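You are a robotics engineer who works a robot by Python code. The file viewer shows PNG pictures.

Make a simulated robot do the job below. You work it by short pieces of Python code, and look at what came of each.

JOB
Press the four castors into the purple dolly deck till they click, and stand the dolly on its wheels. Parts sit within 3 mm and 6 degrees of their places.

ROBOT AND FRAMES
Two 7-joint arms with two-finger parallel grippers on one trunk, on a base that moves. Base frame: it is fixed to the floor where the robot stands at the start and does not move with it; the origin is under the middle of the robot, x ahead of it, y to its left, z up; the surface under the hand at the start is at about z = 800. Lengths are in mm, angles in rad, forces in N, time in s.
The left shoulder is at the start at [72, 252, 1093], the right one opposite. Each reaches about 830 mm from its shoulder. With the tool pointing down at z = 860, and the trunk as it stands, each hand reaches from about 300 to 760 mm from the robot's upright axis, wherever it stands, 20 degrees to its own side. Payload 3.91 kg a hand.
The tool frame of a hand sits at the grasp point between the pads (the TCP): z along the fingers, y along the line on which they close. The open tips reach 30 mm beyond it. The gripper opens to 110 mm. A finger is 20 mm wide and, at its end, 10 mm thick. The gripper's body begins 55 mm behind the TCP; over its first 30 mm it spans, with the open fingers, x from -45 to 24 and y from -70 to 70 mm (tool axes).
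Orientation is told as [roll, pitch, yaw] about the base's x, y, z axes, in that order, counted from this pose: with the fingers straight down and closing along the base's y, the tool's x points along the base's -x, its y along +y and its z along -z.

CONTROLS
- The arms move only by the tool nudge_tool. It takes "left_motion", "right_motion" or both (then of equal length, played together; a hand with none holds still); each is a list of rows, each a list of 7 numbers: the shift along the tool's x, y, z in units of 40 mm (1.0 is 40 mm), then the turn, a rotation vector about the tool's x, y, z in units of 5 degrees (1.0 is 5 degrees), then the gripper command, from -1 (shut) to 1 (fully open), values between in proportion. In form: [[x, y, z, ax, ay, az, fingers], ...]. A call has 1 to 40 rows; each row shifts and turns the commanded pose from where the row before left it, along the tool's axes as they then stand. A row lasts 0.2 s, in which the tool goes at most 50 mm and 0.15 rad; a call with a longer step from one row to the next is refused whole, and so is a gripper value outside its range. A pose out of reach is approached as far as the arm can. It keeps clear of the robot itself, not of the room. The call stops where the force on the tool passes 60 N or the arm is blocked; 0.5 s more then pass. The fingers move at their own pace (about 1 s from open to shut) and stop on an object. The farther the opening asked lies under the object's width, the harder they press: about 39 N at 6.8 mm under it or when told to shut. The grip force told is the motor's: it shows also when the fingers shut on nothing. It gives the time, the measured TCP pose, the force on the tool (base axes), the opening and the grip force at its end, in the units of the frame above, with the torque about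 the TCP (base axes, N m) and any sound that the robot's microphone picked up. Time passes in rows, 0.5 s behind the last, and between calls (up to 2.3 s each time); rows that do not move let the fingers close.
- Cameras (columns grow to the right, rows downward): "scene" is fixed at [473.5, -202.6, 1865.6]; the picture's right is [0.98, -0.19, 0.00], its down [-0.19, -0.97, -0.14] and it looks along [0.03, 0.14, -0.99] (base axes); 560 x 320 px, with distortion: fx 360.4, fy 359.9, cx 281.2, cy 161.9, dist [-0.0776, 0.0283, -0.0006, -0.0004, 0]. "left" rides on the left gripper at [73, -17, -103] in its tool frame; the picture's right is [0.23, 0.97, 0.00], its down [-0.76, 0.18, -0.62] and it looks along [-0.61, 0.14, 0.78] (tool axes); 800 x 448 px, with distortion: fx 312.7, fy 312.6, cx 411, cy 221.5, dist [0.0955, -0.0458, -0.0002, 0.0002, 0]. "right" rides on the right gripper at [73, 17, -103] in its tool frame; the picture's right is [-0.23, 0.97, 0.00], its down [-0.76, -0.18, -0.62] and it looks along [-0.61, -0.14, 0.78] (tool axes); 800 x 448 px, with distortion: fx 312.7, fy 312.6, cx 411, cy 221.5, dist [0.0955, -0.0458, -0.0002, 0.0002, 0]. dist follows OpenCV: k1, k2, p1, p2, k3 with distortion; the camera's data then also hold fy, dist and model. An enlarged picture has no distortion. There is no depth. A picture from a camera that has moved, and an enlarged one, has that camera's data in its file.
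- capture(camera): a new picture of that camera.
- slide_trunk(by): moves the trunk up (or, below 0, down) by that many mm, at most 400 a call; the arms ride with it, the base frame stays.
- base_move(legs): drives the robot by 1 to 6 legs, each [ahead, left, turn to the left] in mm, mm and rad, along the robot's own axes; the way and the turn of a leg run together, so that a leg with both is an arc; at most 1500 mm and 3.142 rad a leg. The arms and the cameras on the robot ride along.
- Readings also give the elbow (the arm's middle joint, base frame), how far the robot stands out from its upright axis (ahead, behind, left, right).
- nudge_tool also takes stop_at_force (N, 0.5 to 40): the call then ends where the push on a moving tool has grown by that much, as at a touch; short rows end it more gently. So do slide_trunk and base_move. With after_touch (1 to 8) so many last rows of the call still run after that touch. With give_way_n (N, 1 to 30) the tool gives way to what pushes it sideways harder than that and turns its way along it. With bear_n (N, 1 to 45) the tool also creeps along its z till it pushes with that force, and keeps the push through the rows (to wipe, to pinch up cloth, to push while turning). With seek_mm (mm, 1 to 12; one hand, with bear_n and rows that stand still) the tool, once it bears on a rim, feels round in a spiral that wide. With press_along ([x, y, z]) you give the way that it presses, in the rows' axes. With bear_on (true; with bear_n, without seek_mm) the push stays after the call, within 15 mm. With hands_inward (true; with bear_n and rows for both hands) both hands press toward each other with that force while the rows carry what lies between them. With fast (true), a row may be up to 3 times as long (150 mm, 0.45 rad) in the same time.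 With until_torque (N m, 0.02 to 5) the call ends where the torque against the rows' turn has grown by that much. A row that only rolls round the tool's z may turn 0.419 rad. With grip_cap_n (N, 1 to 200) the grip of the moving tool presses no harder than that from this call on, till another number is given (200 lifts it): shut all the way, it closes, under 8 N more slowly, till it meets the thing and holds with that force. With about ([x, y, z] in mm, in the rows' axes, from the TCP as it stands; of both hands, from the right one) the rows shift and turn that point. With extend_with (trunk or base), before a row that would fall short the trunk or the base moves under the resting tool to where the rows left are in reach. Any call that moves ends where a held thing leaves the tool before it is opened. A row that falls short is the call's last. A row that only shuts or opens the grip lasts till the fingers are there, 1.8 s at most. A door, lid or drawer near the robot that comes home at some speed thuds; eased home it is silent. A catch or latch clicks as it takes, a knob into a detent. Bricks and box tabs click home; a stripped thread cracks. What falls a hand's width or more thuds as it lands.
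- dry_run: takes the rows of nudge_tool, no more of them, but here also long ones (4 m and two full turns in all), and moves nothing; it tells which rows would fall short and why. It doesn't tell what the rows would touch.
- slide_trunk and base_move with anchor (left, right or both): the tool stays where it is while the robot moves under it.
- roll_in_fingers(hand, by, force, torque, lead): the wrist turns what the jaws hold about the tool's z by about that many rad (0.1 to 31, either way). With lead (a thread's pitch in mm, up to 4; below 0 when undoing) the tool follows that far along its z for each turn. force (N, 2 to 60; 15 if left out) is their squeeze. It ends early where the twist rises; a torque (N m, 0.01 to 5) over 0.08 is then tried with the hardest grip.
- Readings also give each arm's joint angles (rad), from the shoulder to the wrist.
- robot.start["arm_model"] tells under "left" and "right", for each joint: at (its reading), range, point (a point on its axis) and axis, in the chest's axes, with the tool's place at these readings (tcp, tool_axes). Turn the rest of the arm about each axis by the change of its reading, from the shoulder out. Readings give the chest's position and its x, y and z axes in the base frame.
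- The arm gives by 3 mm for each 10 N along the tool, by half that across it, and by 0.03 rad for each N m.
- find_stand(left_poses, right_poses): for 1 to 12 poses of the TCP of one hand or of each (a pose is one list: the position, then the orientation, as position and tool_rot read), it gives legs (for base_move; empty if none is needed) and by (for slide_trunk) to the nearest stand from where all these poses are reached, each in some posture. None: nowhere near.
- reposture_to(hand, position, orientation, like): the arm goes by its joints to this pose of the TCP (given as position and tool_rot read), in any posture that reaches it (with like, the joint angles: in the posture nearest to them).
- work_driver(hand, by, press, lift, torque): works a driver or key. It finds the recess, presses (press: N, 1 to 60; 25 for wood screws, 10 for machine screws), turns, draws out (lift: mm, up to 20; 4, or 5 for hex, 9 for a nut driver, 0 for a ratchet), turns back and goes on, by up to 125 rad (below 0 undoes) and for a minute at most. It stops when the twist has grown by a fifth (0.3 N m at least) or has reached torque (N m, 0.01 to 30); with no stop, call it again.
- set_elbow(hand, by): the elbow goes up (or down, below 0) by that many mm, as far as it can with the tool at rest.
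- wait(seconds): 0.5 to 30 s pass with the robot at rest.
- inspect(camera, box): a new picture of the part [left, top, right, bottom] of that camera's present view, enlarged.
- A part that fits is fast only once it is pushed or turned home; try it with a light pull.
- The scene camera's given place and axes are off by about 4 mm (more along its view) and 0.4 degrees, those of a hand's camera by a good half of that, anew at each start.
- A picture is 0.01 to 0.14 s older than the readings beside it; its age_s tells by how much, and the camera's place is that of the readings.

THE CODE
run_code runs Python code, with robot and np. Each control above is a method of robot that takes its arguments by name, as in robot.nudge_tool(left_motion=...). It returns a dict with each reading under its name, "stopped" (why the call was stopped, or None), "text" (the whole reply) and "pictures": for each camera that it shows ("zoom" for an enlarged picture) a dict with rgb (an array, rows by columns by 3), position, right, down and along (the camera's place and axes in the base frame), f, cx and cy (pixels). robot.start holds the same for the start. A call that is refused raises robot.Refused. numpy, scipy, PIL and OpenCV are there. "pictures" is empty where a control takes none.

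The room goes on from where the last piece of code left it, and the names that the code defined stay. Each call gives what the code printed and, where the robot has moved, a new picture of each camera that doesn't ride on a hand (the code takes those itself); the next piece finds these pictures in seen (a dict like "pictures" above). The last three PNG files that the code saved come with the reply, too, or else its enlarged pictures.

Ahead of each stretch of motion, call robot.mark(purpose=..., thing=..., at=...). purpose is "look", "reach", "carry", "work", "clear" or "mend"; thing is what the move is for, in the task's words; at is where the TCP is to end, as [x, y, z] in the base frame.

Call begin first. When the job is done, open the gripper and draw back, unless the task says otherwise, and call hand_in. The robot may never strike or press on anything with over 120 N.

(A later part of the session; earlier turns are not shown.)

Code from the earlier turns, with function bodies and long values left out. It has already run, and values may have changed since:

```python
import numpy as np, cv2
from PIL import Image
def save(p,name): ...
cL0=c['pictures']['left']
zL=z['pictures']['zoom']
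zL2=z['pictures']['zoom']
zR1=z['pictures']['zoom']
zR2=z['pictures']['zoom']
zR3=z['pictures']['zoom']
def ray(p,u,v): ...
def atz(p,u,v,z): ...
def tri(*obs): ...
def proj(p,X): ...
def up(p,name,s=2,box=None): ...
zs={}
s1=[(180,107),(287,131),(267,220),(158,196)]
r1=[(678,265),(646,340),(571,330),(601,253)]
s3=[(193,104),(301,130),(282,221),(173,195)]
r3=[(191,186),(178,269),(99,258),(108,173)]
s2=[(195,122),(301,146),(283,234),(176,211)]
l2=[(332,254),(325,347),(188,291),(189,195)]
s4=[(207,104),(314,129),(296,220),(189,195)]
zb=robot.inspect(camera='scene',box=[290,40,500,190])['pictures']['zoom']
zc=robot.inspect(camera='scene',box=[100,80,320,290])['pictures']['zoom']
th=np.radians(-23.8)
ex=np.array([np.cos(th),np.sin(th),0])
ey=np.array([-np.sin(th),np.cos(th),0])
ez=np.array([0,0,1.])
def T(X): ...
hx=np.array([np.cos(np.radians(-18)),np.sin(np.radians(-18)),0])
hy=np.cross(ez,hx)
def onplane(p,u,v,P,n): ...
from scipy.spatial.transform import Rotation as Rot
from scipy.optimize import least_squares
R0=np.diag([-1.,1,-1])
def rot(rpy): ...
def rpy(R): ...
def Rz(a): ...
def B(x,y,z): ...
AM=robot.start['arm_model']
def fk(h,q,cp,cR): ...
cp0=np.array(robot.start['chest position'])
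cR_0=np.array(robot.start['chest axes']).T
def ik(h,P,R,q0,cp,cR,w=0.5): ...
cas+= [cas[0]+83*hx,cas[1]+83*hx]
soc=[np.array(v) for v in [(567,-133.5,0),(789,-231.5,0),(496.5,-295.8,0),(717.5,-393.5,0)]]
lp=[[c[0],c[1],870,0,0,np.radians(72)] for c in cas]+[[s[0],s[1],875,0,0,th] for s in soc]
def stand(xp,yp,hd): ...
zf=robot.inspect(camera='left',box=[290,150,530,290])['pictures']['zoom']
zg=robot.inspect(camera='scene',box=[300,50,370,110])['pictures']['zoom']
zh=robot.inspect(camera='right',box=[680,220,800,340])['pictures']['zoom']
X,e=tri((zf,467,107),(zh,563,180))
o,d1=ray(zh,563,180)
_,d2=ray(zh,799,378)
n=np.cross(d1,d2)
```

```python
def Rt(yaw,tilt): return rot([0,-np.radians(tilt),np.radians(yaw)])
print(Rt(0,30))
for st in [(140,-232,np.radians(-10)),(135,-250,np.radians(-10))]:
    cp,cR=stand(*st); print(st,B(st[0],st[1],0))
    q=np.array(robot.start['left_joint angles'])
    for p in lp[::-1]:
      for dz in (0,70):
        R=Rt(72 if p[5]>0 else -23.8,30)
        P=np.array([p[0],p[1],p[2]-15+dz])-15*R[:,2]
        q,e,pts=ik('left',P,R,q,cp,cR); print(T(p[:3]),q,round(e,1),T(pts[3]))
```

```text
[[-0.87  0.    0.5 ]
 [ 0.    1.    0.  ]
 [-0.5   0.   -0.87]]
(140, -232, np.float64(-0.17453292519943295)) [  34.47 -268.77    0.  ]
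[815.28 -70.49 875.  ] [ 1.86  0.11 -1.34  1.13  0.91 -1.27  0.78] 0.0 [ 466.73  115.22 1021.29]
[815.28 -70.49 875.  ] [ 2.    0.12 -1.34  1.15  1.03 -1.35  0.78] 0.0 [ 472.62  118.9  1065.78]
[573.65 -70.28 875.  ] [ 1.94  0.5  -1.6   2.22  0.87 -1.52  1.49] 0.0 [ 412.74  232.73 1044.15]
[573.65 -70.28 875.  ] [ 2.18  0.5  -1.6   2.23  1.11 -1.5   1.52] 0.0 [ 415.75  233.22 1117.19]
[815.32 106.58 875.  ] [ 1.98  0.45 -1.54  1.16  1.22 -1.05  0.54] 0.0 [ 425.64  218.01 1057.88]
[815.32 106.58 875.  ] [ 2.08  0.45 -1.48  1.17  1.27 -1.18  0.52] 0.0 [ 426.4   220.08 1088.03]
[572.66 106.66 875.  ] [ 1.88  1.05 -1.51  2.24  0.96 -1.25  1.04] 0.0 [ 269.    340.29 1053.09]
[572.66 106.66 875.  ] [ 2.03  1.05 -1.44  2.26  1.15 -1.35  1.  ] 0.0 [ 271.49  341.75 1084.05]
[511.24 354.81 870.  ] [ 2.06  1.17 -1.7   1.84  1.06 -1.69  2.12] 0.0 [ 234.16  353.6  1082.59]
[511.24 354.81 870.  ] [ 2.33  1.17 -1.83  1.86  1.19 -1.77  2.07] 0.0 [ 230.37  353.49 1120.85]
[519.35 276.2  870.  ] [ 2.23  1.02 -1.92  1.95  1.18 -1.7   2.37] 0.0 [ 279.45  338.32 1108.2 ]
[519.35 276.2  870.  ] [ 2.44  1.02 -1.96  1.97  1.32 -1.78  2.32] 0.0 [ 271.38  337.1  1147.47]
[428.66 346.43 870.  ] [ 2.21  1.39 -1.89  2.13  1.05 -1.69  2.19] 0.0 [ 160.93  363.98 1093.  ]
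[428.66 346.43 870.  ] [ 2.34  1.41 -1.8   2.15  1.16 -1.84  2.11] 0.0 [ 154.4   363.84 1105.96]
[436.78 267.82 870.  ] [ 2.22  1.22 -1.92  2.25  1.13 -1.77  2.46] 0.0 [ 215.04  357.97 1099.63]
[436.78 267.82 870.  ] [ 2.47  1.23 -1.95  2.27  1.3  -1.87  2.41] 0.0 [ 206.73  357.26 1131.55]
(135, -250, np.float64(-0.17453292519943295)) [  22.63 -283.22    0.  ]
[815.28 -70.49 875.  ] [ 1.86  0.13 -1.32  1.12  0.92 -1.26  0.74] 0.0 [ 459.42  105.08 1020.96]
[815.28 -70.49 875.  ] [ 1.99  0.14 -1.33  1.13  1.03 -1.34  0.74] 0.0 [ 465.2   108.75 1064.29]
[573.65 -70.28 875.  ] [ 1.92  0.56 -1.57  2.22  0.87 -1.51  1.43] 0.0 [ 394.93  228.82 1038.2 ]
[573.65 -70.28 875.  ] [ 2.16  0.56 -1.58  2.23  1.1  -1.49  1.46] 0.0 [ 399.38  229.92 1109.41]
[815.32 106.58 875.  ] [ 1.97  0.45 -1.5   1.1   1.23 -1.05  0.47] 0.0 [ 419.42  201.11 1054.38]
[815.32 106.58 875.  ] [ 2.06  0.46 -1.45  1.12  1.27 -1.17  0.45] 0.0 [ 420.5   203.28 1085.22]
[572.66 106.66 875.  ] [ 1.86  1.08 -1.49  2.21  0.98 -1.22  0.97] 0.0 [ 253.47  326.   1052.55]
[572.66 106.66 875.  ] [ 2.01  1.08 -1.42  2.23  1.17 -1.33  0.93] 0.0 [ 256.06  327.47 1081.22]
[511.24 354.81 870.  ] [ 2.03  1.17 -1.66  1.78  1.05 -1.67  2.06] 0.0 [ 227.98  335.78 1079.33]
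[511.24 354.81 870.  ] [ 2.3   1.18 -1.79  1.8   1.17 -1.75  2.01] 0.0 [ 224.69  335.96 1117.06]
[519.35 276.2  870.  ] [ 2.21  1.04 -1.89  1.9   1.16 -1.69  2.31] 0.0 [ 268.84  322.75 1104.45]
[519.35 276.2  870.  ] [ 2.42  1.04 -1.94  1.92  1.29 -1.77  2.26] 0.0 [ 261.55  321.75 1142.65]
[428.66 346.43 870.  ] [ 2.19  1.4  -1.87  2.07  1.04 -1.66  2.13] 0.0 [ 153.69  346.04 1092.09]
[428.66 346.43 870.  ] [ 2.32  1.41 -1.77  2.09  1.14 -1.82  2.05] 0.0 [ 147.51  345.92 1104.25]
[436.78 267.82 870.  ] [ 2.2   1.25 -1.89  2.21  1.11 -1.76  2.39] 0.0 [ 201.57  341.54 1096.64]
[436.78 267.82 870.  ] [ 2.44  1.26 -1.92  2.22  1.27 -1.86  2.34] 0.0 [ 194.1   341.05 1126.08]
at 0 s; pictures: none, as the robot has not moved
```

```python
end=B(135,-250,0)+Rz(-0.175)@np.array([617.7,112.5,1018.8])
robot.mark(purpose='reach',thing='castors',at=[float(v) for v in end])
r=robot.base_move(legs=[[-45,-95,0],[84.7,-180,-0.175]])
print(r['text']); last=r
cL1=robot.capture(camera='left')['pictures']['left']; save(cL1,'a.png')
cR1=robot.capture(camera='right')['pictures']['right']; save(cR1,'b.png')
zg1=robot.inspect(camera='scene',box=[255,50,405,140])['pictures']['zoom']; up(zg1,'c.png')
```

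```text
time_s: 6.3
left_position: [621.6, -139.8, 1018.8]
left_tool_rot: [0.002, 0.002, -0.092]
left_ft_force: [0.8, 0.7, 0.2]
left_torque: [0.0, -0.04, 0.04]
left_gripper_width: 110.0
left_gripper_force: 0.0
left_joint angles: [2.07, 0.232, -1.103, 1.112, 1.328, -1.969, 0.826]
left_elbow: [422.4, 72.5, 1093.1]
right_position: [350.5, -439.3, 1086.5]
right_tool_rot: [0.0, 0.0, -0.094]
right_ft_force: [0.5, 0.1, 0.0]
right_torque: [0.01, 0.01, -0.01]
right_gripper_width: 109.8
right_gripper_force: 0.1
right_joint angles: [2.213, 0.824, -1.059, 2.15, -1.15, 2.011, -1.7]
right_elbow: [262.8, -700.5, 1135.7]
trunk travel left (down, up): [-357.0, 158.0]
robot x, y, heading: [-5.0, -192.7, -0.093]
stands out: [671.0, 305.0, 383.0, 553.0]
chest position: [50.6, -198.6, 1103.2]
chest axes: [[0.8596, -0.0815, -0.5044], [0.0944, 0.9955, 0.0], [0.5021, -0.0476, 0.8635]]
stops so far: 1
stopped in leg 2: the robot was blocked (the scanner: something stands in the base's way); the commanded pose is now the measured one
at 6 s; pictures: scene, a.png, b.png, c.png
```

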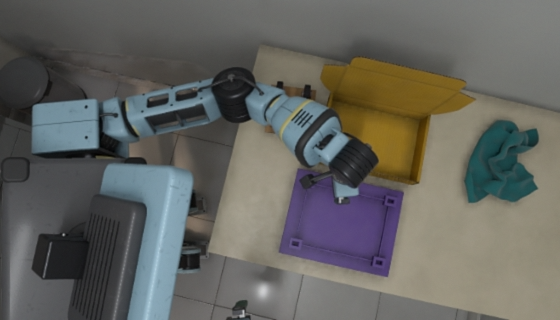

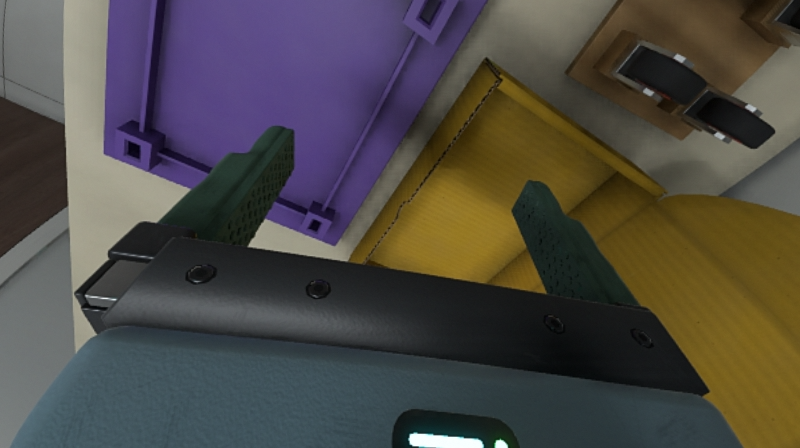

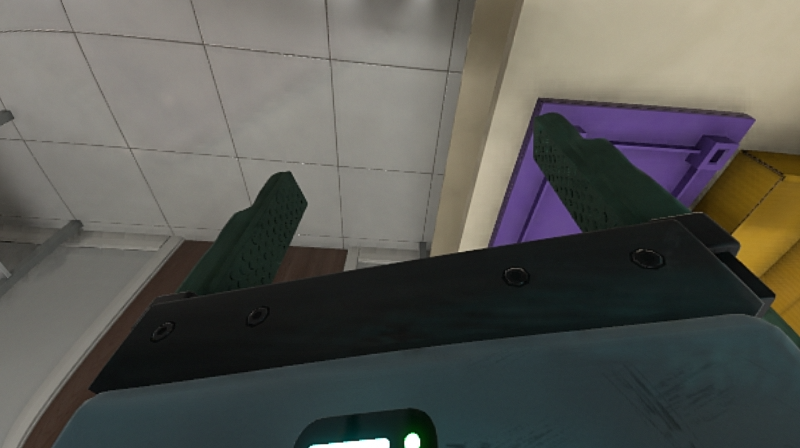

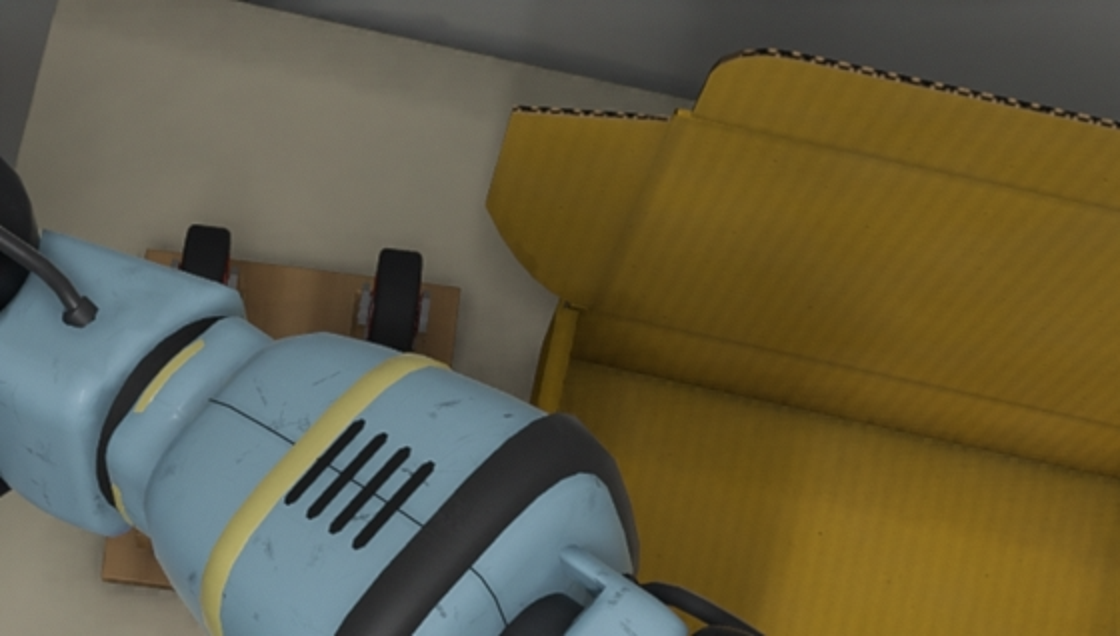

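```python
def zoom_at(cam,X,w=134,base=None):
    p=base or robot.capture(camera=cam)['pictures'][cam]
    H,W=p['rgb'].shape[:2]; u,v=proj(p,X)[0]; h=w*H/W
    l=float(np.clip(u-w/2,0,W-w)); t=float(np.clip(v-h/2,0,H-h))
    return robot.inspect(camera=cam,box=[int(round(l)),int(round(t)),int(round(l+w)),int(round(t+h))])['pictures']['zoom']
z_s4=zoom_at('left',soc[3]+836*ez,110,cL1); z_s2=zoom_at('left',soc[1]+836*ez,110,cL1)
z_c=zoom_at('left',(cas[2]+cas[3])/2+860*ez,230,cL1)
z_s1=zoom_at('right',soc[0]+836*ez,130,cR1)
Image.fromarray(np.vstack([z_s4['rgb'],z_s2['rgb']])).save('a.png'); up(z_c,'b.png'); save(z_s1,'c.png')
print(z_s4['rgb'].shape)
X,e=tri((zf,467,107),(zh,563,180),(zg1,486/2,204/2)); print('flap low corner',T(X),e)
for uv in [(513,108),(486,204),(526,272),(565,298)]: print(T(onplane(zg1,uv[0]/2,uv[1]/2,X,ey)))
print('box corner',*[ (T(a),b) for a,b in [tri((zb,221/2,505/2),(cL1,487,58))]])
print('table corner',T(atz(seen['scene'],207,252,800)))
```

```text
(448, 800, 3)
flap low corner [534.45 377.67 949.81] [3.0, 3.6, 4.3]
[ 536.49  377.67 1030.53]
[536.78 377.67 939.65]
[560.38 377.67 877.82]
[579.55 377.67 858.16]
box corner (array([583.41, 189.46, 760.11]), [0.4, 0.4])
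table corner [ 330.94 -155.82  800.  ]
at 6 s; pictures: a.png, b.png, c.png
```

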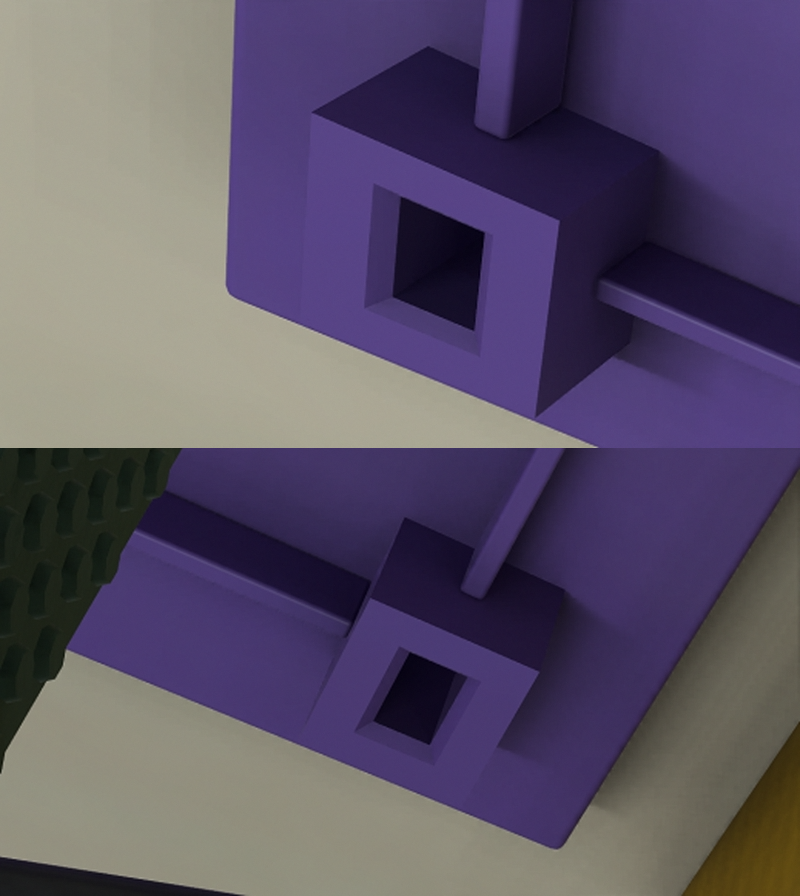

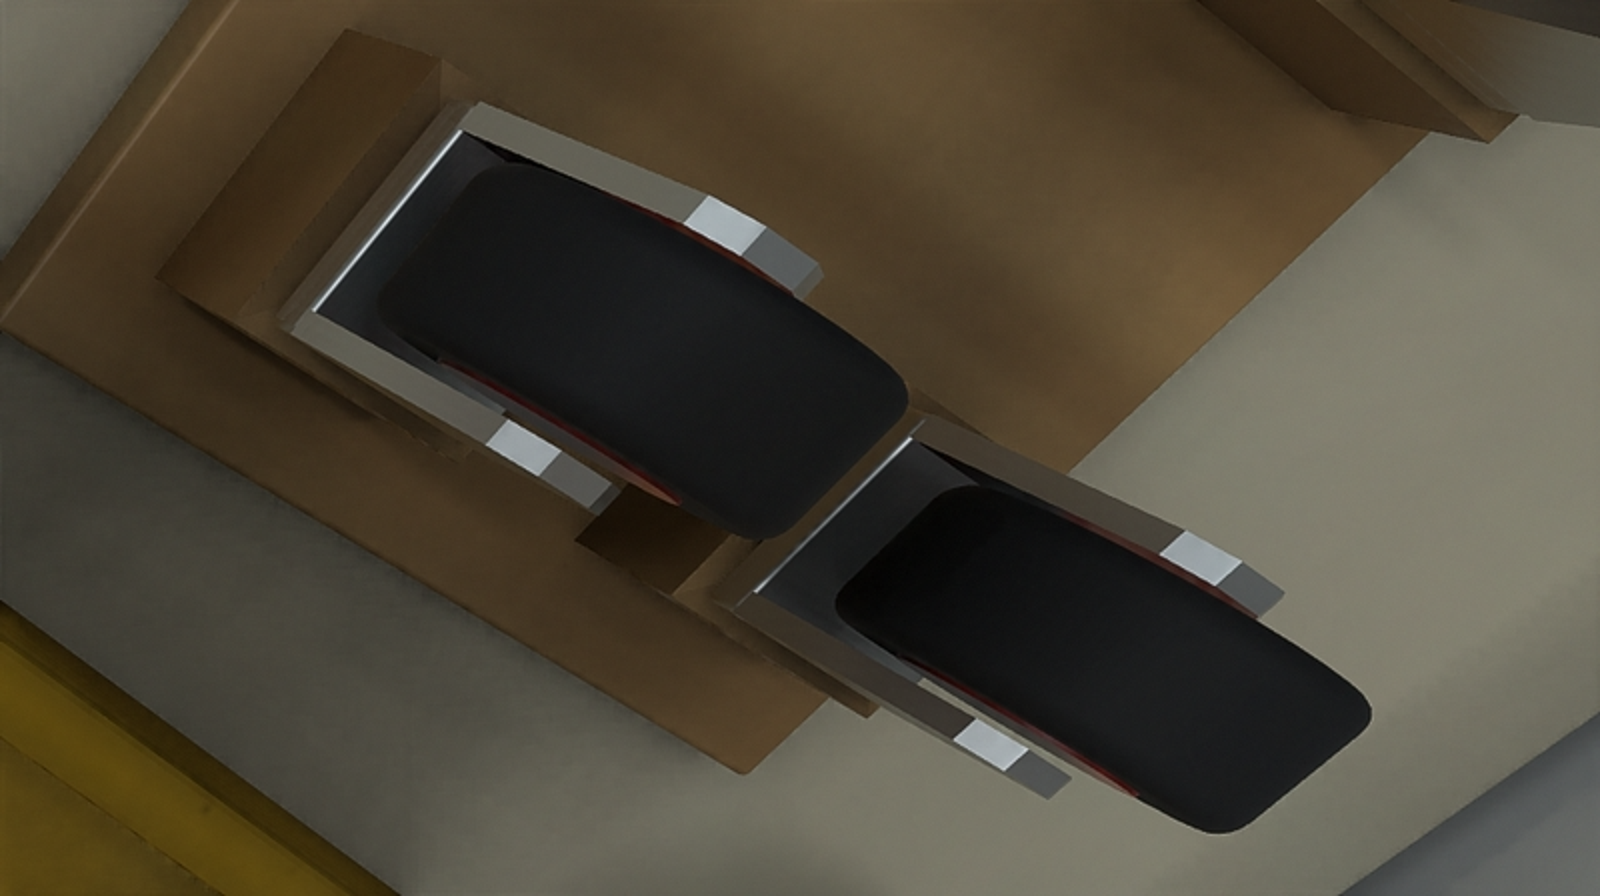

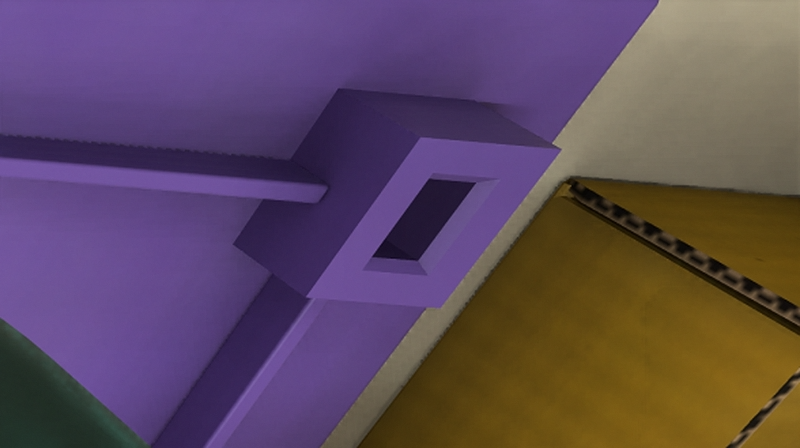

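```python
end=B(68,-218,0)+Rz(-0.493)@np.array([617.7,112.5,1018.8])
robot.mark(purpose='reach',thing='castors',at=[float(v) for v in end])
r=robot.base_move(legs=[[-10,-39,-0.40]])
print(r['text']); last=r
cL2=robot.capture(camera='left')['pictures']['left']; save(cL2,'a.png')
cR2=robot.capture(camera='right')['pictures']['right']; save(cR2,'b.png')
```

```text
time_s: 8.1
left_position: [572.5, -422.2, 1017.9]
left_tool_rot: [0.001, 0.002, -0.496]
left_ft_force: [-0.7, -0.2, -0.6]
left_torque: [-0.01, -0.04, 0.0]
left_gripper_width: 110.0
left_gripper_force: 0.0
left_joint angles: [2.07, 0.232, -1.103, 1.112, 1.328, -1.969, 0.826]
left_elbow: [474.7, -154.1, 1096.3]
right_position: [205.5, -592.1, 1087.7]
right_tool_rot: [0.0, -0.001, -0.494]
right_ft_force: [0.6, 1.3, -0.3]
right_torque: [-0.04, 0.02, 0.02]
right_gripper_width: 109.8
right_gripper_force: 0.0
right_joint angles: [2.213, 0.824, -1.059, 2.15, -1.15, 2.009, -1.7]
right_elbow: [25.4, -797.8, 1136.2]
trunk travel left (down, up): [-357.0, 158.0]
robot x, y, heading: [-25.9, -226.0, -0.495]
stands out: [671.0, 305.0, 384.0, 553.0]
chest position: [23.2, -253.0, 1102.4]
chest axes: [[0.7595, -0.4109, -0.5044], [0.4756, 0.8796, -0.0005], [0.4438, -0.2395, 0.8635]]
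stops so far: 1
at 8 s; pictures: scene, a.png, b.png
```

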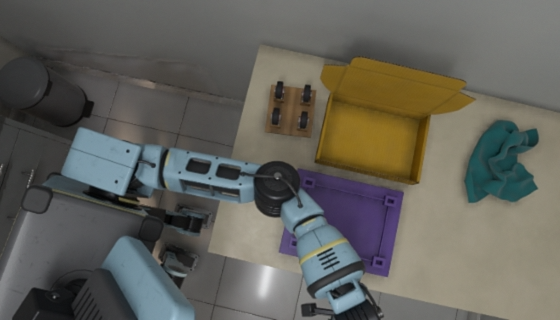

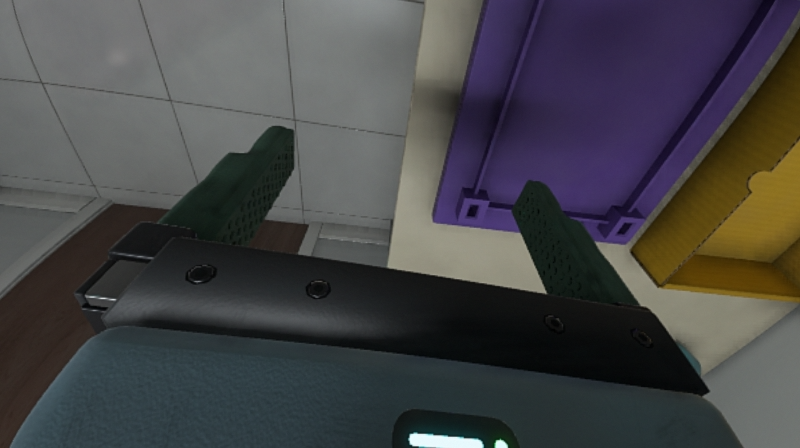

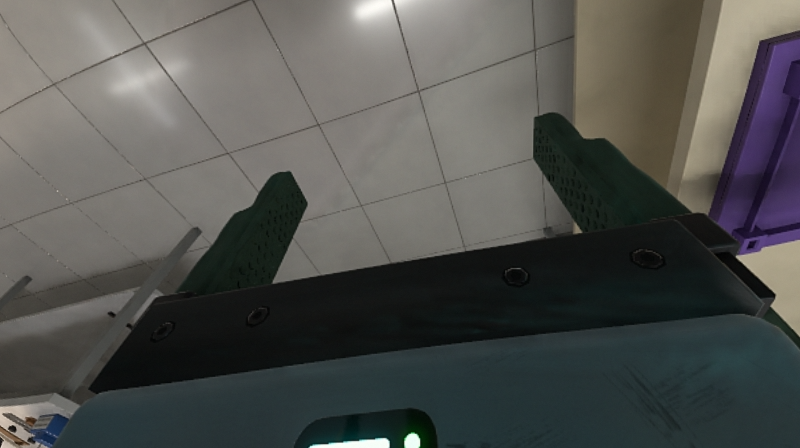

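```python
y_s4=zoom_at('left',soc[3]+830*ez,110,cL2); y_s2=zoom_at('left',soc[1]+830*ez,110,cL2)
Image.fromarray(np.vstack([y_s4['rgb'],y_s2['rgb']])).save('a.png')
```

```text
at 8 s; pictures: a.png
```

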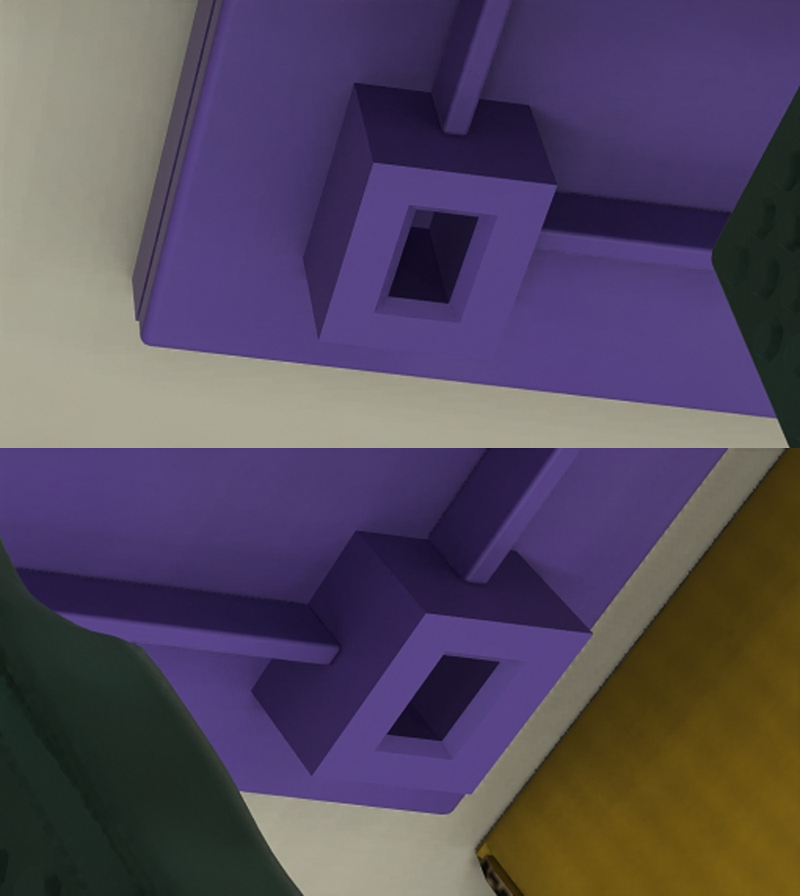

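```python
def corr(p,d):
    A=np.array([p['right'],p['down'],p['along']],float).T
    U,_,Vt=np.linalg.svd(A); A=U@Vt
    q=dict(p); q['position']=np.array(p['position'],float)+A@d[:3]
    A2=A@Rot.from_rotvec(d[3:6]).as_matrix(); q['right'],q['down'],q['along']=A2.T
    return q
SG={'s1':(-1,1),'s2':(1,1),'s3':(-1,-1),'s4':(1,-1)}
M0=dict(cx=642,cy=-264,yaw=th,zt=836,sx=120.5,sy=88.3,bx=17,by=14,zb=812,hx=556,hy=93,hyaw=np.radians(-18),ha=41.5,hb=39.5,wo=14.5,wi=11,y1=10,z1=870,y2=4,z2=873)
def bossP(m,s,c,top=True):
    return np.array([m['cx'],m['cy'],0])+Rz(m['yaw'])@np.array([SG[s][0]*m['sx']+c[0]*m['bx'],SG[s][1]*m['sy']+c[1]*m['by'],m['zt'] if top else m['zb']])
def casP(m,c,loc):
    return np.array([m['hx'],m['hy'],0])+Rz(m['hyaw'])@(np.array([c[0]*m['ha'],c[1]*m['hb'],0])+np.array(loc))
OBS=[]
def ob_boss(cam,p,s,lst,top=True,dv=0):
    for c,uv in lst: OBS.append((cam,p,(uv[0],uv[1]-dv),(lambda m,s=s,c=c,top=top: bossP(m,s,c,top))))
CN=[(-1,1),(1,1),(1,-1),(-1,-1)]
for n,s in [('s1',s1),('s2',s2),('s3',s3),('s4',s4)]: ob_boss('scene',zs[n],n,zip(CN,s))
ob_boss('right',zR2,'s1',zip(CN,r1)); ob_boss('right',zR2,'s3',zip(CN,r3)); ob_boss('left',zL2,'s2',zip(CN,l2))
ob_boss('right',z_s1,'s1',zip(CN,[(561,148),(440,308),(307,297),(418,137)]))
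ob_boss('right',z_s1,'s1',[((-1,-1),(340,89)),((1,-1),(233,244))],False)
ob_boss('left',z_s4,'s4',[((-1,-1),(312,113)),((-1,1),(559,220)),((1,1),(536,417))])
ob_boss('left',z_s4,'s4',[((-1,-1),(429,47)),((-1,1),(659,151))],False)
ob_boss('left',z_s2,'s2',[((-1,-1),(371,599)),((-1,1),(539,672))],True,448)
ob_boss('left',z_s2,'s2',[((-1,-1),(405,519)),((-1,1),(565,591))],False,448)
ob_boss('left',y_s4,'s4',[((-1,-1),(373,162)),((-1,1),(556,184)),((1,-1),(319,338))])
ob_boss('left',y_s4,'s4',[((-1,-1),(355,83)),((-1,1),(529,105)),((1,-1),(304,260))],False)
ob_boss('left',y_s2,'s2',[((-1,-1),(426,612)),((-1,1),(593,632)),((1,-1),(312,775)),((1,1),(470,795))],True,448)
ob_boss('left',y_s2,'s2',[((-1,-1),(357,531)),((1,-1),(252,691))],False,448)
def ob_fork(cam,p,c,side,lst,s=2):
    for w,k,uv in lst:
        def fn(m,c=c,side=side,w=w,k=k):
            x=side*{'o':m['wo'],'i':m['wi'],'m':(m['wo']+m['wi'])/2}[w]
            y,z={0:(-m['y1'],m['z1']),1:(-m['y2'],m['z2']),2:(m['y2'],m['z2']),.5:(-(m['y1']+m['y2'])/2,(m['z1']+m['z2'])/2),1.5:(0,m['z2'])}[k]
            return casP(m,c,(x,y,z))
        OBS.append((cam,p,(uv[0]/s,uv[1]/s),fn))
ob_fork('left',z_c,(1,-1),-1,[('o',0,(707,196)),('o',1,(766,226)),('i',1,(742,254)),('i',0,(684,222)),('o',2,(817,262)),('i',2,(794,291))])
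ob_fork('left',z_c,(1,-1),1,[('i',0,(507,418)),('i',1,(560,450)),('o',1,(538,474)),('o',0,(486,442)),('i',2,(610,483)),('o',2,(588,507))])
ob_fork('left',z_c,(1,1),-1,[('o',0,(1185,531)),('o',1,(1241,562)),('i',1,(1215,585)),('i',0,(1160,553)),('o',2,(1284,592)),('i',2,(1258,615))])
ob_fork('left',z_c,(1,1),1,[('i',0,(976,718)),('i',1,(1028,749)),('o',1,(1005,770)),('o',0,(954,738)),('i',2,(1071,778)),('o',2,(1049,799))])
ob_fork('scene',zs['h2'],(-1,-1),-1,[('m',.5,(213,247))]);ob_fork('scene',zs['h2'],(-1,-1),1,[('m',.5,(351,263))])
ob_fork('scene',zs['h1'],(-1,1),-1,[('m',.5,(208,238))]);ob_fork('scene',zs['h1'],(-1,1),1,[('m',.5,(345,254))])
ob_fork('scene',zs['h1'],(1,1),-1,[('m',.5,(644,291))]);ob_fork('scene',zs['h1'],(1,1),1,[('m',.5,(780,308))])
ob_fork('scene',zs['h2'],(1,-1),-1,[('m',.5,(658,302))]);ob_fork('scene',zs['h2'],(1,-1),1,[('m',.5,(794,319))])
ob_fork('right',zR1,(-1,-1),-1,[('m',.5,(371,257))],1);ob_fork('right',zR1,(-1,-1),1,[('m',.5,(301,361))],1)
ob_fork('right',zR1,(-1,1),-1,[('m',.5,(702,286))],1);ob_fork('right',zR1,(-1,1),1,[('m',.5,(618,387))],1)
ob_fork('right',zR3,(1,1),-1,[('m',.5,(527,272))],1)
ob_fork('left',zL,(1,1),-1,[('m',1.5,(507,243))],1);ob_fork('left',zL,(1,-1),-1,[('m',1.5,(187,28))],1)
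def bundle(M0,OBS,verbose=True):
    keys=list(M0); n=len(keys)
    sig={'scene':np.r_[4,4,6,.007,.007,.007],'left':np.r_[2,2,3,.004,.004,.004],'right':np.r_[2,2,3,.004,.004,.004]}
    def un(x): return dict(zip(keys,x[:n])),{c:x[n+6*i:n+6*i+6]*sig[c] for i,c in enumerate(sig)}
    def f(x):
        m,D=un(x); out=[]; cache={}
        for cam,p,uv,fn in OBS:
            if id(p) not in cache: cache[id(p)]=corr(p,D[cam])
            q=cache[id(p)]; X=fn(m)
            out+=list((proj(q,X)[0]-uv)/q['f']*((X-q['position'])@q['along'])/0.4)
        return np.r_[out,x[n:]]
    s=least_squares(f,np.r_[[M0[k] for k in keys],np.zeros(18)])
    m,D=un(s.x); res=s.fun[:-18].reshape(-1,2)*0.4
    if verbose:
        sd=np.sqrt(np.diag(np.linalg.inv(s.jac.T@s.jac)))
        print({k:(round(float(v),3),round(float(e),2)) for (k,v),e in zip(m.items(),sd)}); print({c:(d[:3],np.degrees(d[3:])) for c,d in D.items()}); print('rms',res.std(),'max',np.abs(res).max()); print(np.linalg.norm(res,axis=1).round(1))
    return m,D
M,D=bundle(M0,OBS)
print(np.degrees(M['yaw']),np.degrees(M['hyaw']))
q=corr(y_s4,D['left'])
for uv in [(410,205),(496,215),(461,322),(374,312)]: print(T(atz(q,*uv,M['zt'])-bossP(M,'s4',(0,0))))
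```

```text
{'cx': (638.441, 1.0), 'cy': (-254.132, 0.88), 'yaw': (-0.411, 0.0), 'zt': (843.351, 1.83), 'sx': (119.789, 0.18), 'sy': (87.647, 0.1), 'bx': (16.851, 0.06), 'by': (13.981, 0.05), 'zb': (822.084, 1.85), 'hx': (555.167, 0.87), 'hy': (100.751, 0.87), 'hyaw': (-0.311, 0.0), 'ha': (39.878, 0.11), 'hb': (40.068, 0.1), 'wo': (13.941, 0.08), 'wi': (11.082, 0.08), 'y1': (7.973, 0.75), 'z1': (871.926, 1.93), 'y2': (4.087, 0.13), 'z2': (877.136, 1.79)}
{'scene': (array([-6.51, -1.8 , -0.84]), array([ 0.36,  0.07, -0.28])), 'left': (array([ 5.49, -4.73, -6.22]), array([-0.15,  0.12, -0.02])), 'right': (array([ 6.04,  0.4 , -1.09]), array([ 0.05,  0.02, -0.11]))}
rms 0.27203347261101174 max 0.9774476493495915
[0.3 0.2 0.1 0.5 0.2 0.1 0.6 0.7 0.2 0.4 0.2 0.3 0.3 0.2 0.2 0.1 0.5 0.9
 0.5 1.1 0.4 0.2 0.6 0.2 0.6 0.4 0.3 0.4 0.5 0.6 0.8 0.1 0.3 0.2 0.3 0.5
 0.4 0.3 0.  0.7 0.7 0.5 0.5 0.1 0.3 0.4 0.3 0.3 0.3 0.3 0.5 0.2 0.3 0.4
 0.3 0.1 0.  0.2 0.2 0.2 0.2 0.2 0.1 0.1 0.2 0.1 0.1 0.2 0.2 0.2 0.2 0.2
 0.2 0.3 0.1 0.2 0.3 0.3 0.4 0.2 0.5 0.3 0.1 0.1 0.1 0.6 0.3 0.3 0.3 0.4
 0.5 0.3 0.2 0.9]
-23.548741196878716 -17.816979325066896
[-10.27  -6.6    0.  ]
[-10.44   6.56   0.  ]
[10.03  7.1   0.  ]
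[10.15 -6.7   0.  ]
at 8 s; pictures: none, as the robot has not moved
```

```python
from scipy.spatial.transform import Slerp
def pose(h,r=None):
    r=r or last; return np.array(r[h+'_position'],float),rot(r[h+'_tool_rot'])
def G(w): return float(np.clip(2*w/110-1,-1,1))
def rows_from(start,poses):
    P,R=start; out=[]
    for p,r,g in poses:
        d=R.T@(p-P)/40; w=Rot.from_matrix(R.T@r).as_rotvec()/np.radians(5)
        out.append([float(v) for v in (*d,*w,g)]); P,R=p,r
    return out
def ss(t): t=np.clip(t,0,1); return t*t*(3-2*t)
def retime(dense,vmax=42,wmax=0.13,ramp=2.5):
    c=[0]
    for (p0,r0,_),(p1,r1,_) in zip(dense[:-1],dense[1:]):
        c.append(c[-1]+max(np.linalg.norm(p1-p0)/vmax,np.linalg.norm(Rot.from_matrix(r0.T@r1).as_rotvec())/wmax,1e-9))
    c=np.array(c); n=int(np.ceil(c[-1]+ramp))
    k=np.arange(n)+.5; v=np.minimum(1,np.minimum(k,n-k)/ramp); s=np.cumsum(v)/v.sum()*c[-1]; s[-1]=c[-1]
    sl=Slerp(c,Rot.from_matrix([d[1] for d in dense])); PP=np.array([d[0] for d in dense]); gg=np.array([d[2] for d in dense])
    return [(np.array([np.interp(x,c,PP[:,i]) for i in range(3)]),sl(x).as_matrix(),float(gg[min(np.searchsorted(c,x),len(c)-1)])) for x in s]
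def bez(start,ctrl,R1,g,rw=(0,1),**kw):
    pts=np.array([start[0]]+list(ctrl),float); rv=Rot.from_matrix(R1@start[1].T).as_rotvec(); dense=[]
    for t in np.linspace(0,1,201):
        q=pts.copy()
        while len(q)>1: q=q[:-1]*(1-t)+q[1:]*t
        u=np.clip((t-rw[0])/(rw[1]-rw[0]),0,1); u=ss(u) if rw!=(0,1) else u
        dense.append((q[0],Rot.from_rotvec(rv*u).as_matrix()@start[1],g))
    return retime(dense,**kw)
def show(r,h='left'):
    skip=('time_s','left_','right_','trunk','robot x','stands','chest','at ')
    print('t',r['time_s'],'pos',r[h+'_position'],'T',T(r[h+'_position']),'rot',r[h+'_tool_rot'],'F',r[h+'_ft_force'],'Tq',r[h+'_torque'],'w',r[h+'_gripper_width'],r[h+'_gripper_force'])
    print('   q',r[h+'_joint angles'],'elbowT',T(r[h+'_elbow']),'chest',r['chest position'])
    for l in r['text'].split('\n'):
        if not l.startswith(skip) or 'mean' in l: print('   >>',l)
def go(h,poses,start=None,**kw):
    global last
    rows=rows_from(start or pose(h),poses)
    last=robot.nudge_tool(**{h+'_motion':rows},**kw); show(last,h); return last
def dry(h,poses,start=None):
    rows=rows_from(start or pose(h),poses); print(len(rows),robot.dry_run(**{h+'_motion':rows})['text'])
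HY=np.degrees(M['hyaw'])+90; DY=np.degrees(M['yaw']); TILT=30
Rg=Rt(HY,TILT); Ri=Rt(DY,TILT)
c1=casP(M,(-1,-1),(0,0,858))+np.array([1,-3,0])
Pg=c1-15*Rg[:,2]; Ppre=Pg-65*Rg[:,2]
path=bez(pose('left'),[Ppre-110*Rg[:,2]-30*ey,Ppre],Rg,G(56))
print(T(Ppre)); dry('left',path)
```

```text
[438.11 230.09 927.28]
18 every row is in reach
at 8 s; pictures: scene
```

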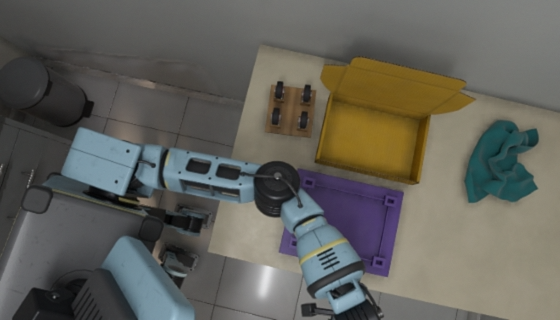

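```python
def L3(v): return [float(x) for x in v]
robot.mark(purpose='reach',thing='castor',at=L3(Pg))
r=go('left',path)
cL3=robot.capture(camera='left')['pictures']['left']; up(cL3,'a.png')
x_c=zoom_at('left',c1,200,cL3); up(x_c,'b.png')
```

```text
t 12.1 pos [493.0, 32.5, 927.8] T [437.96 228.68 927.8 ] rot [0.002, -0.526, 1.26] F [0.9, -0.6, 1.5] Tq [0.03, -0.03, 0.0] w 56.4 0.1
   q [2.182, 1.532, -1.653, 2.342, 1.267, -2.004, 2.499] elbowT [ 230.64  352.56 1091.7 ] chest [23.1, -253.0, 1102.3]
   >> left joints allow a turn about the tool's z of: [5.411, -0.349]
   >> stops so far: 1
at 12 s; pictures: scene, a.png, b.png
```

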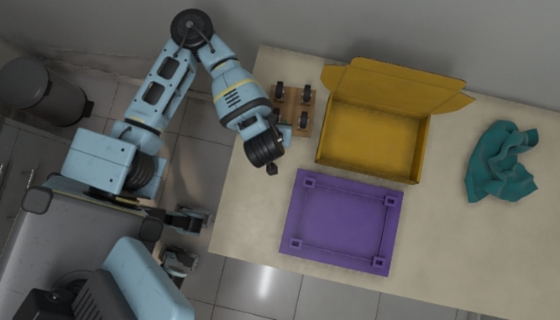

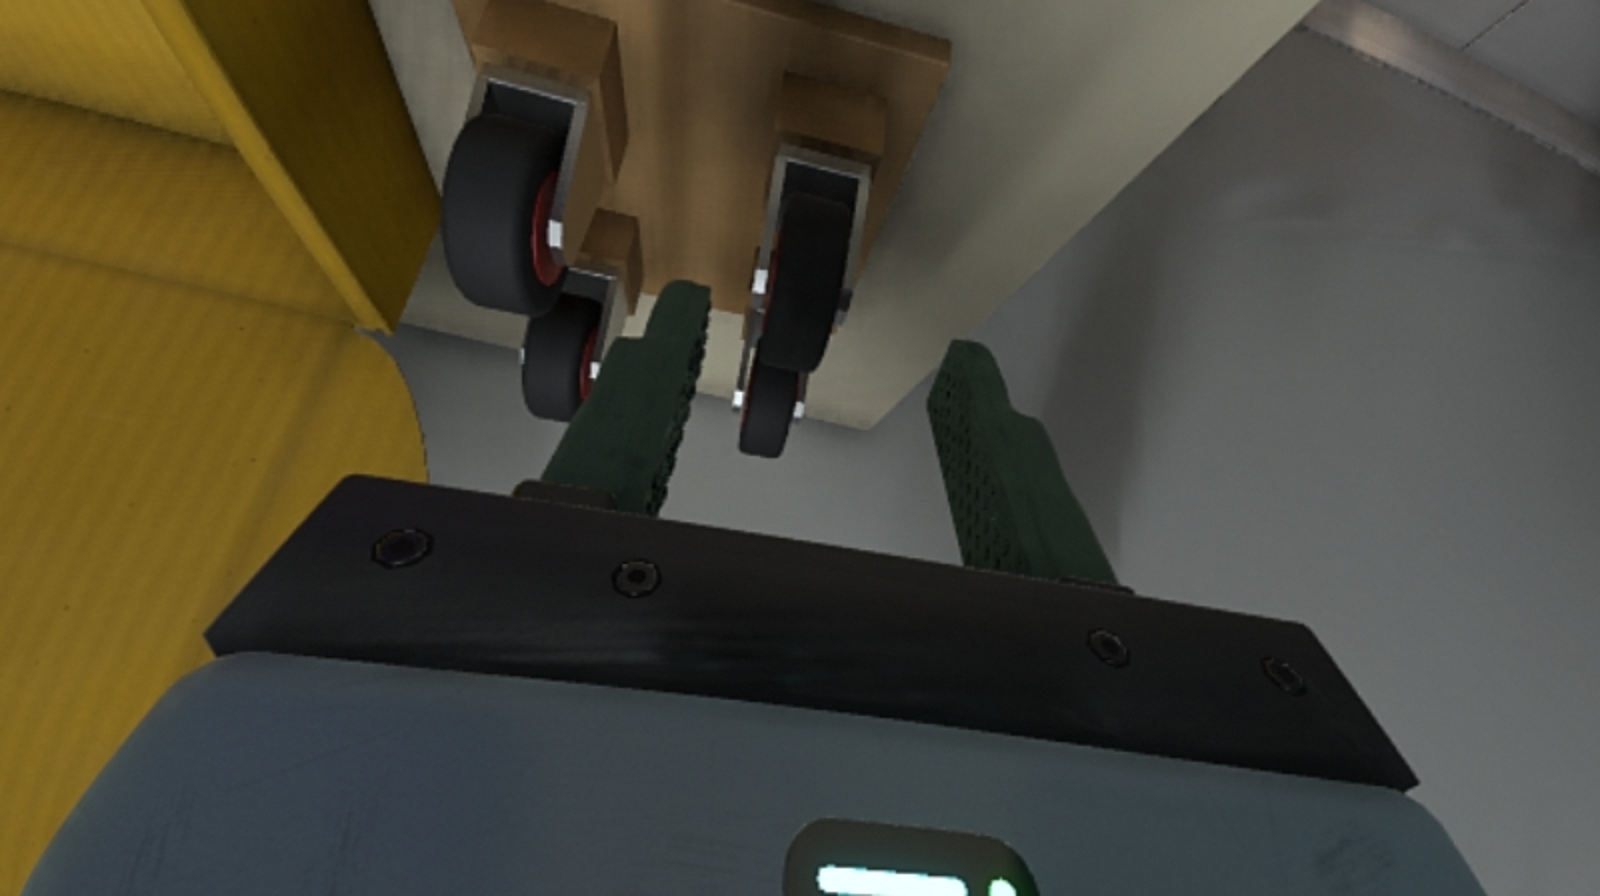

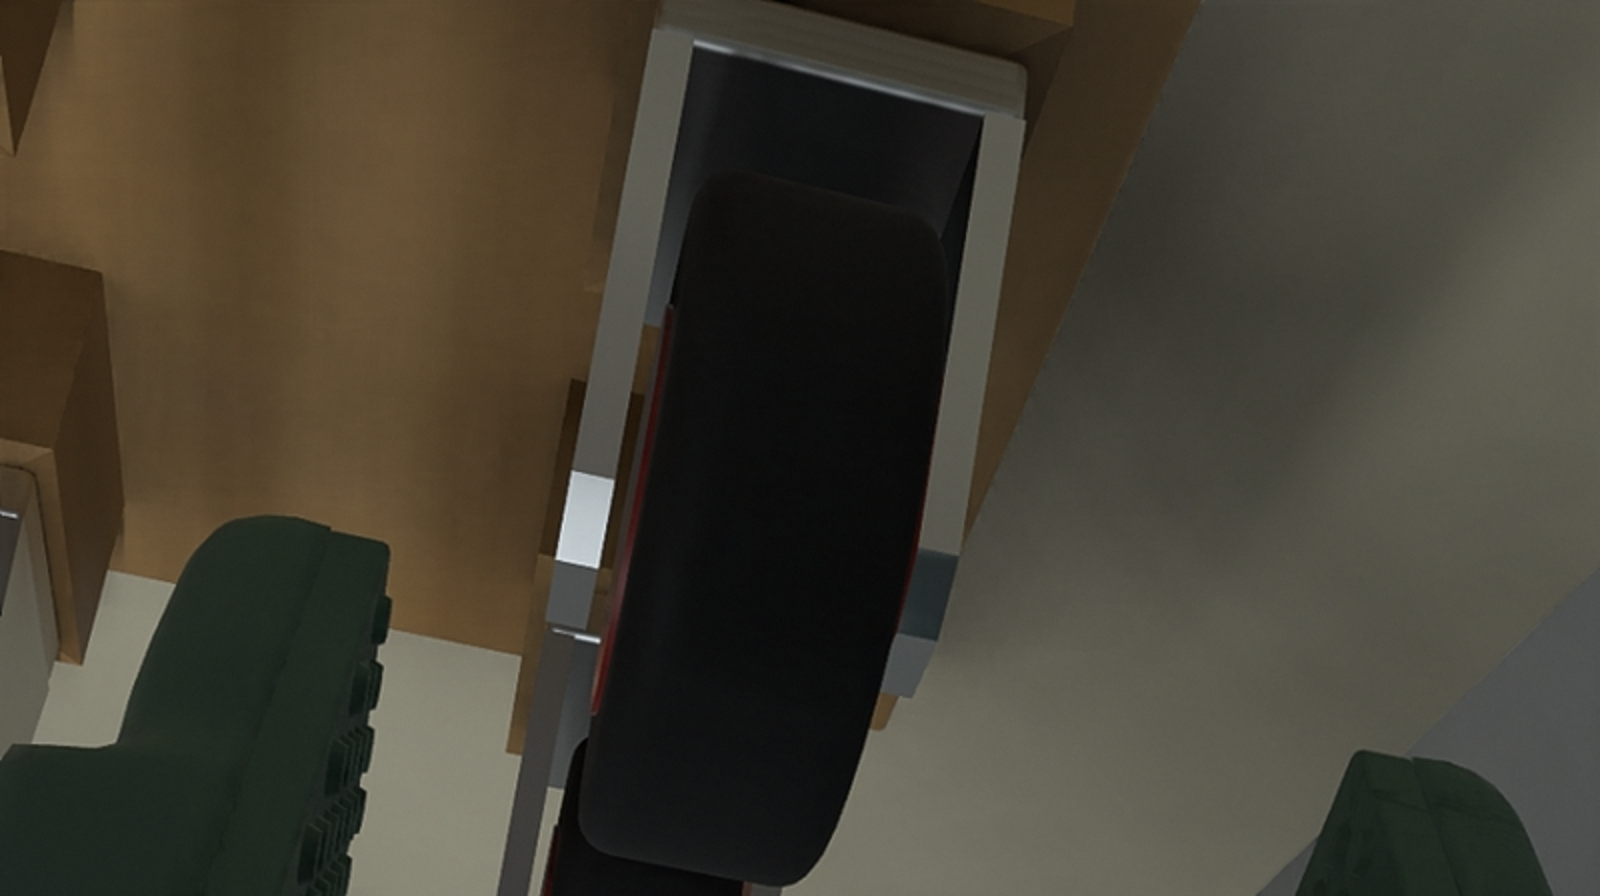

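```python
x_d=robot.inspect(camera='left',box=[240,100,440,212])['pictures']['zoom']; up(x_d,'a.png')
x_e=robot.inspect(camera='left',box=[310,130,510,242])['pictures']['zoom']; up(x_e,'b.png')
P3,R3=pose('left')
def intool(p,P,R):
    q=dict(p); q['position']=R.T@(np.array(p['position'])-P)
    for k in ('right','down','along'): q[k]=R.T@np.array(p[k])
    return q
ct=intool(cL3,P3,R3); print(ct['position'],ct['right'],ct['down'],ct['along'])
for uv in [(401,547),(636,578),(1108,647),(1283,675),(205,635),(1418,783)]: print(onplane(ct,uv[0]/2,uv[1]/2,[24,0,0],np.array([1.,0,0])))
```

```text
[  73.45  -15.24 -102.11] [0.23 0.97 0.  ] [-0.76  0.18 -0.62] [-0.61  0.14  0.78]
[ 24.   -41.5  -63.59]
[ 24.   -21.62 -63.62]
[ 24.    26.55 -63.43]
[ 24.    46.3  -63.41]
[ 24.   -49.56 -73.62]
[ 24.    54.17 -73.47]
at 12 s; pictures: a.png, b.png
```

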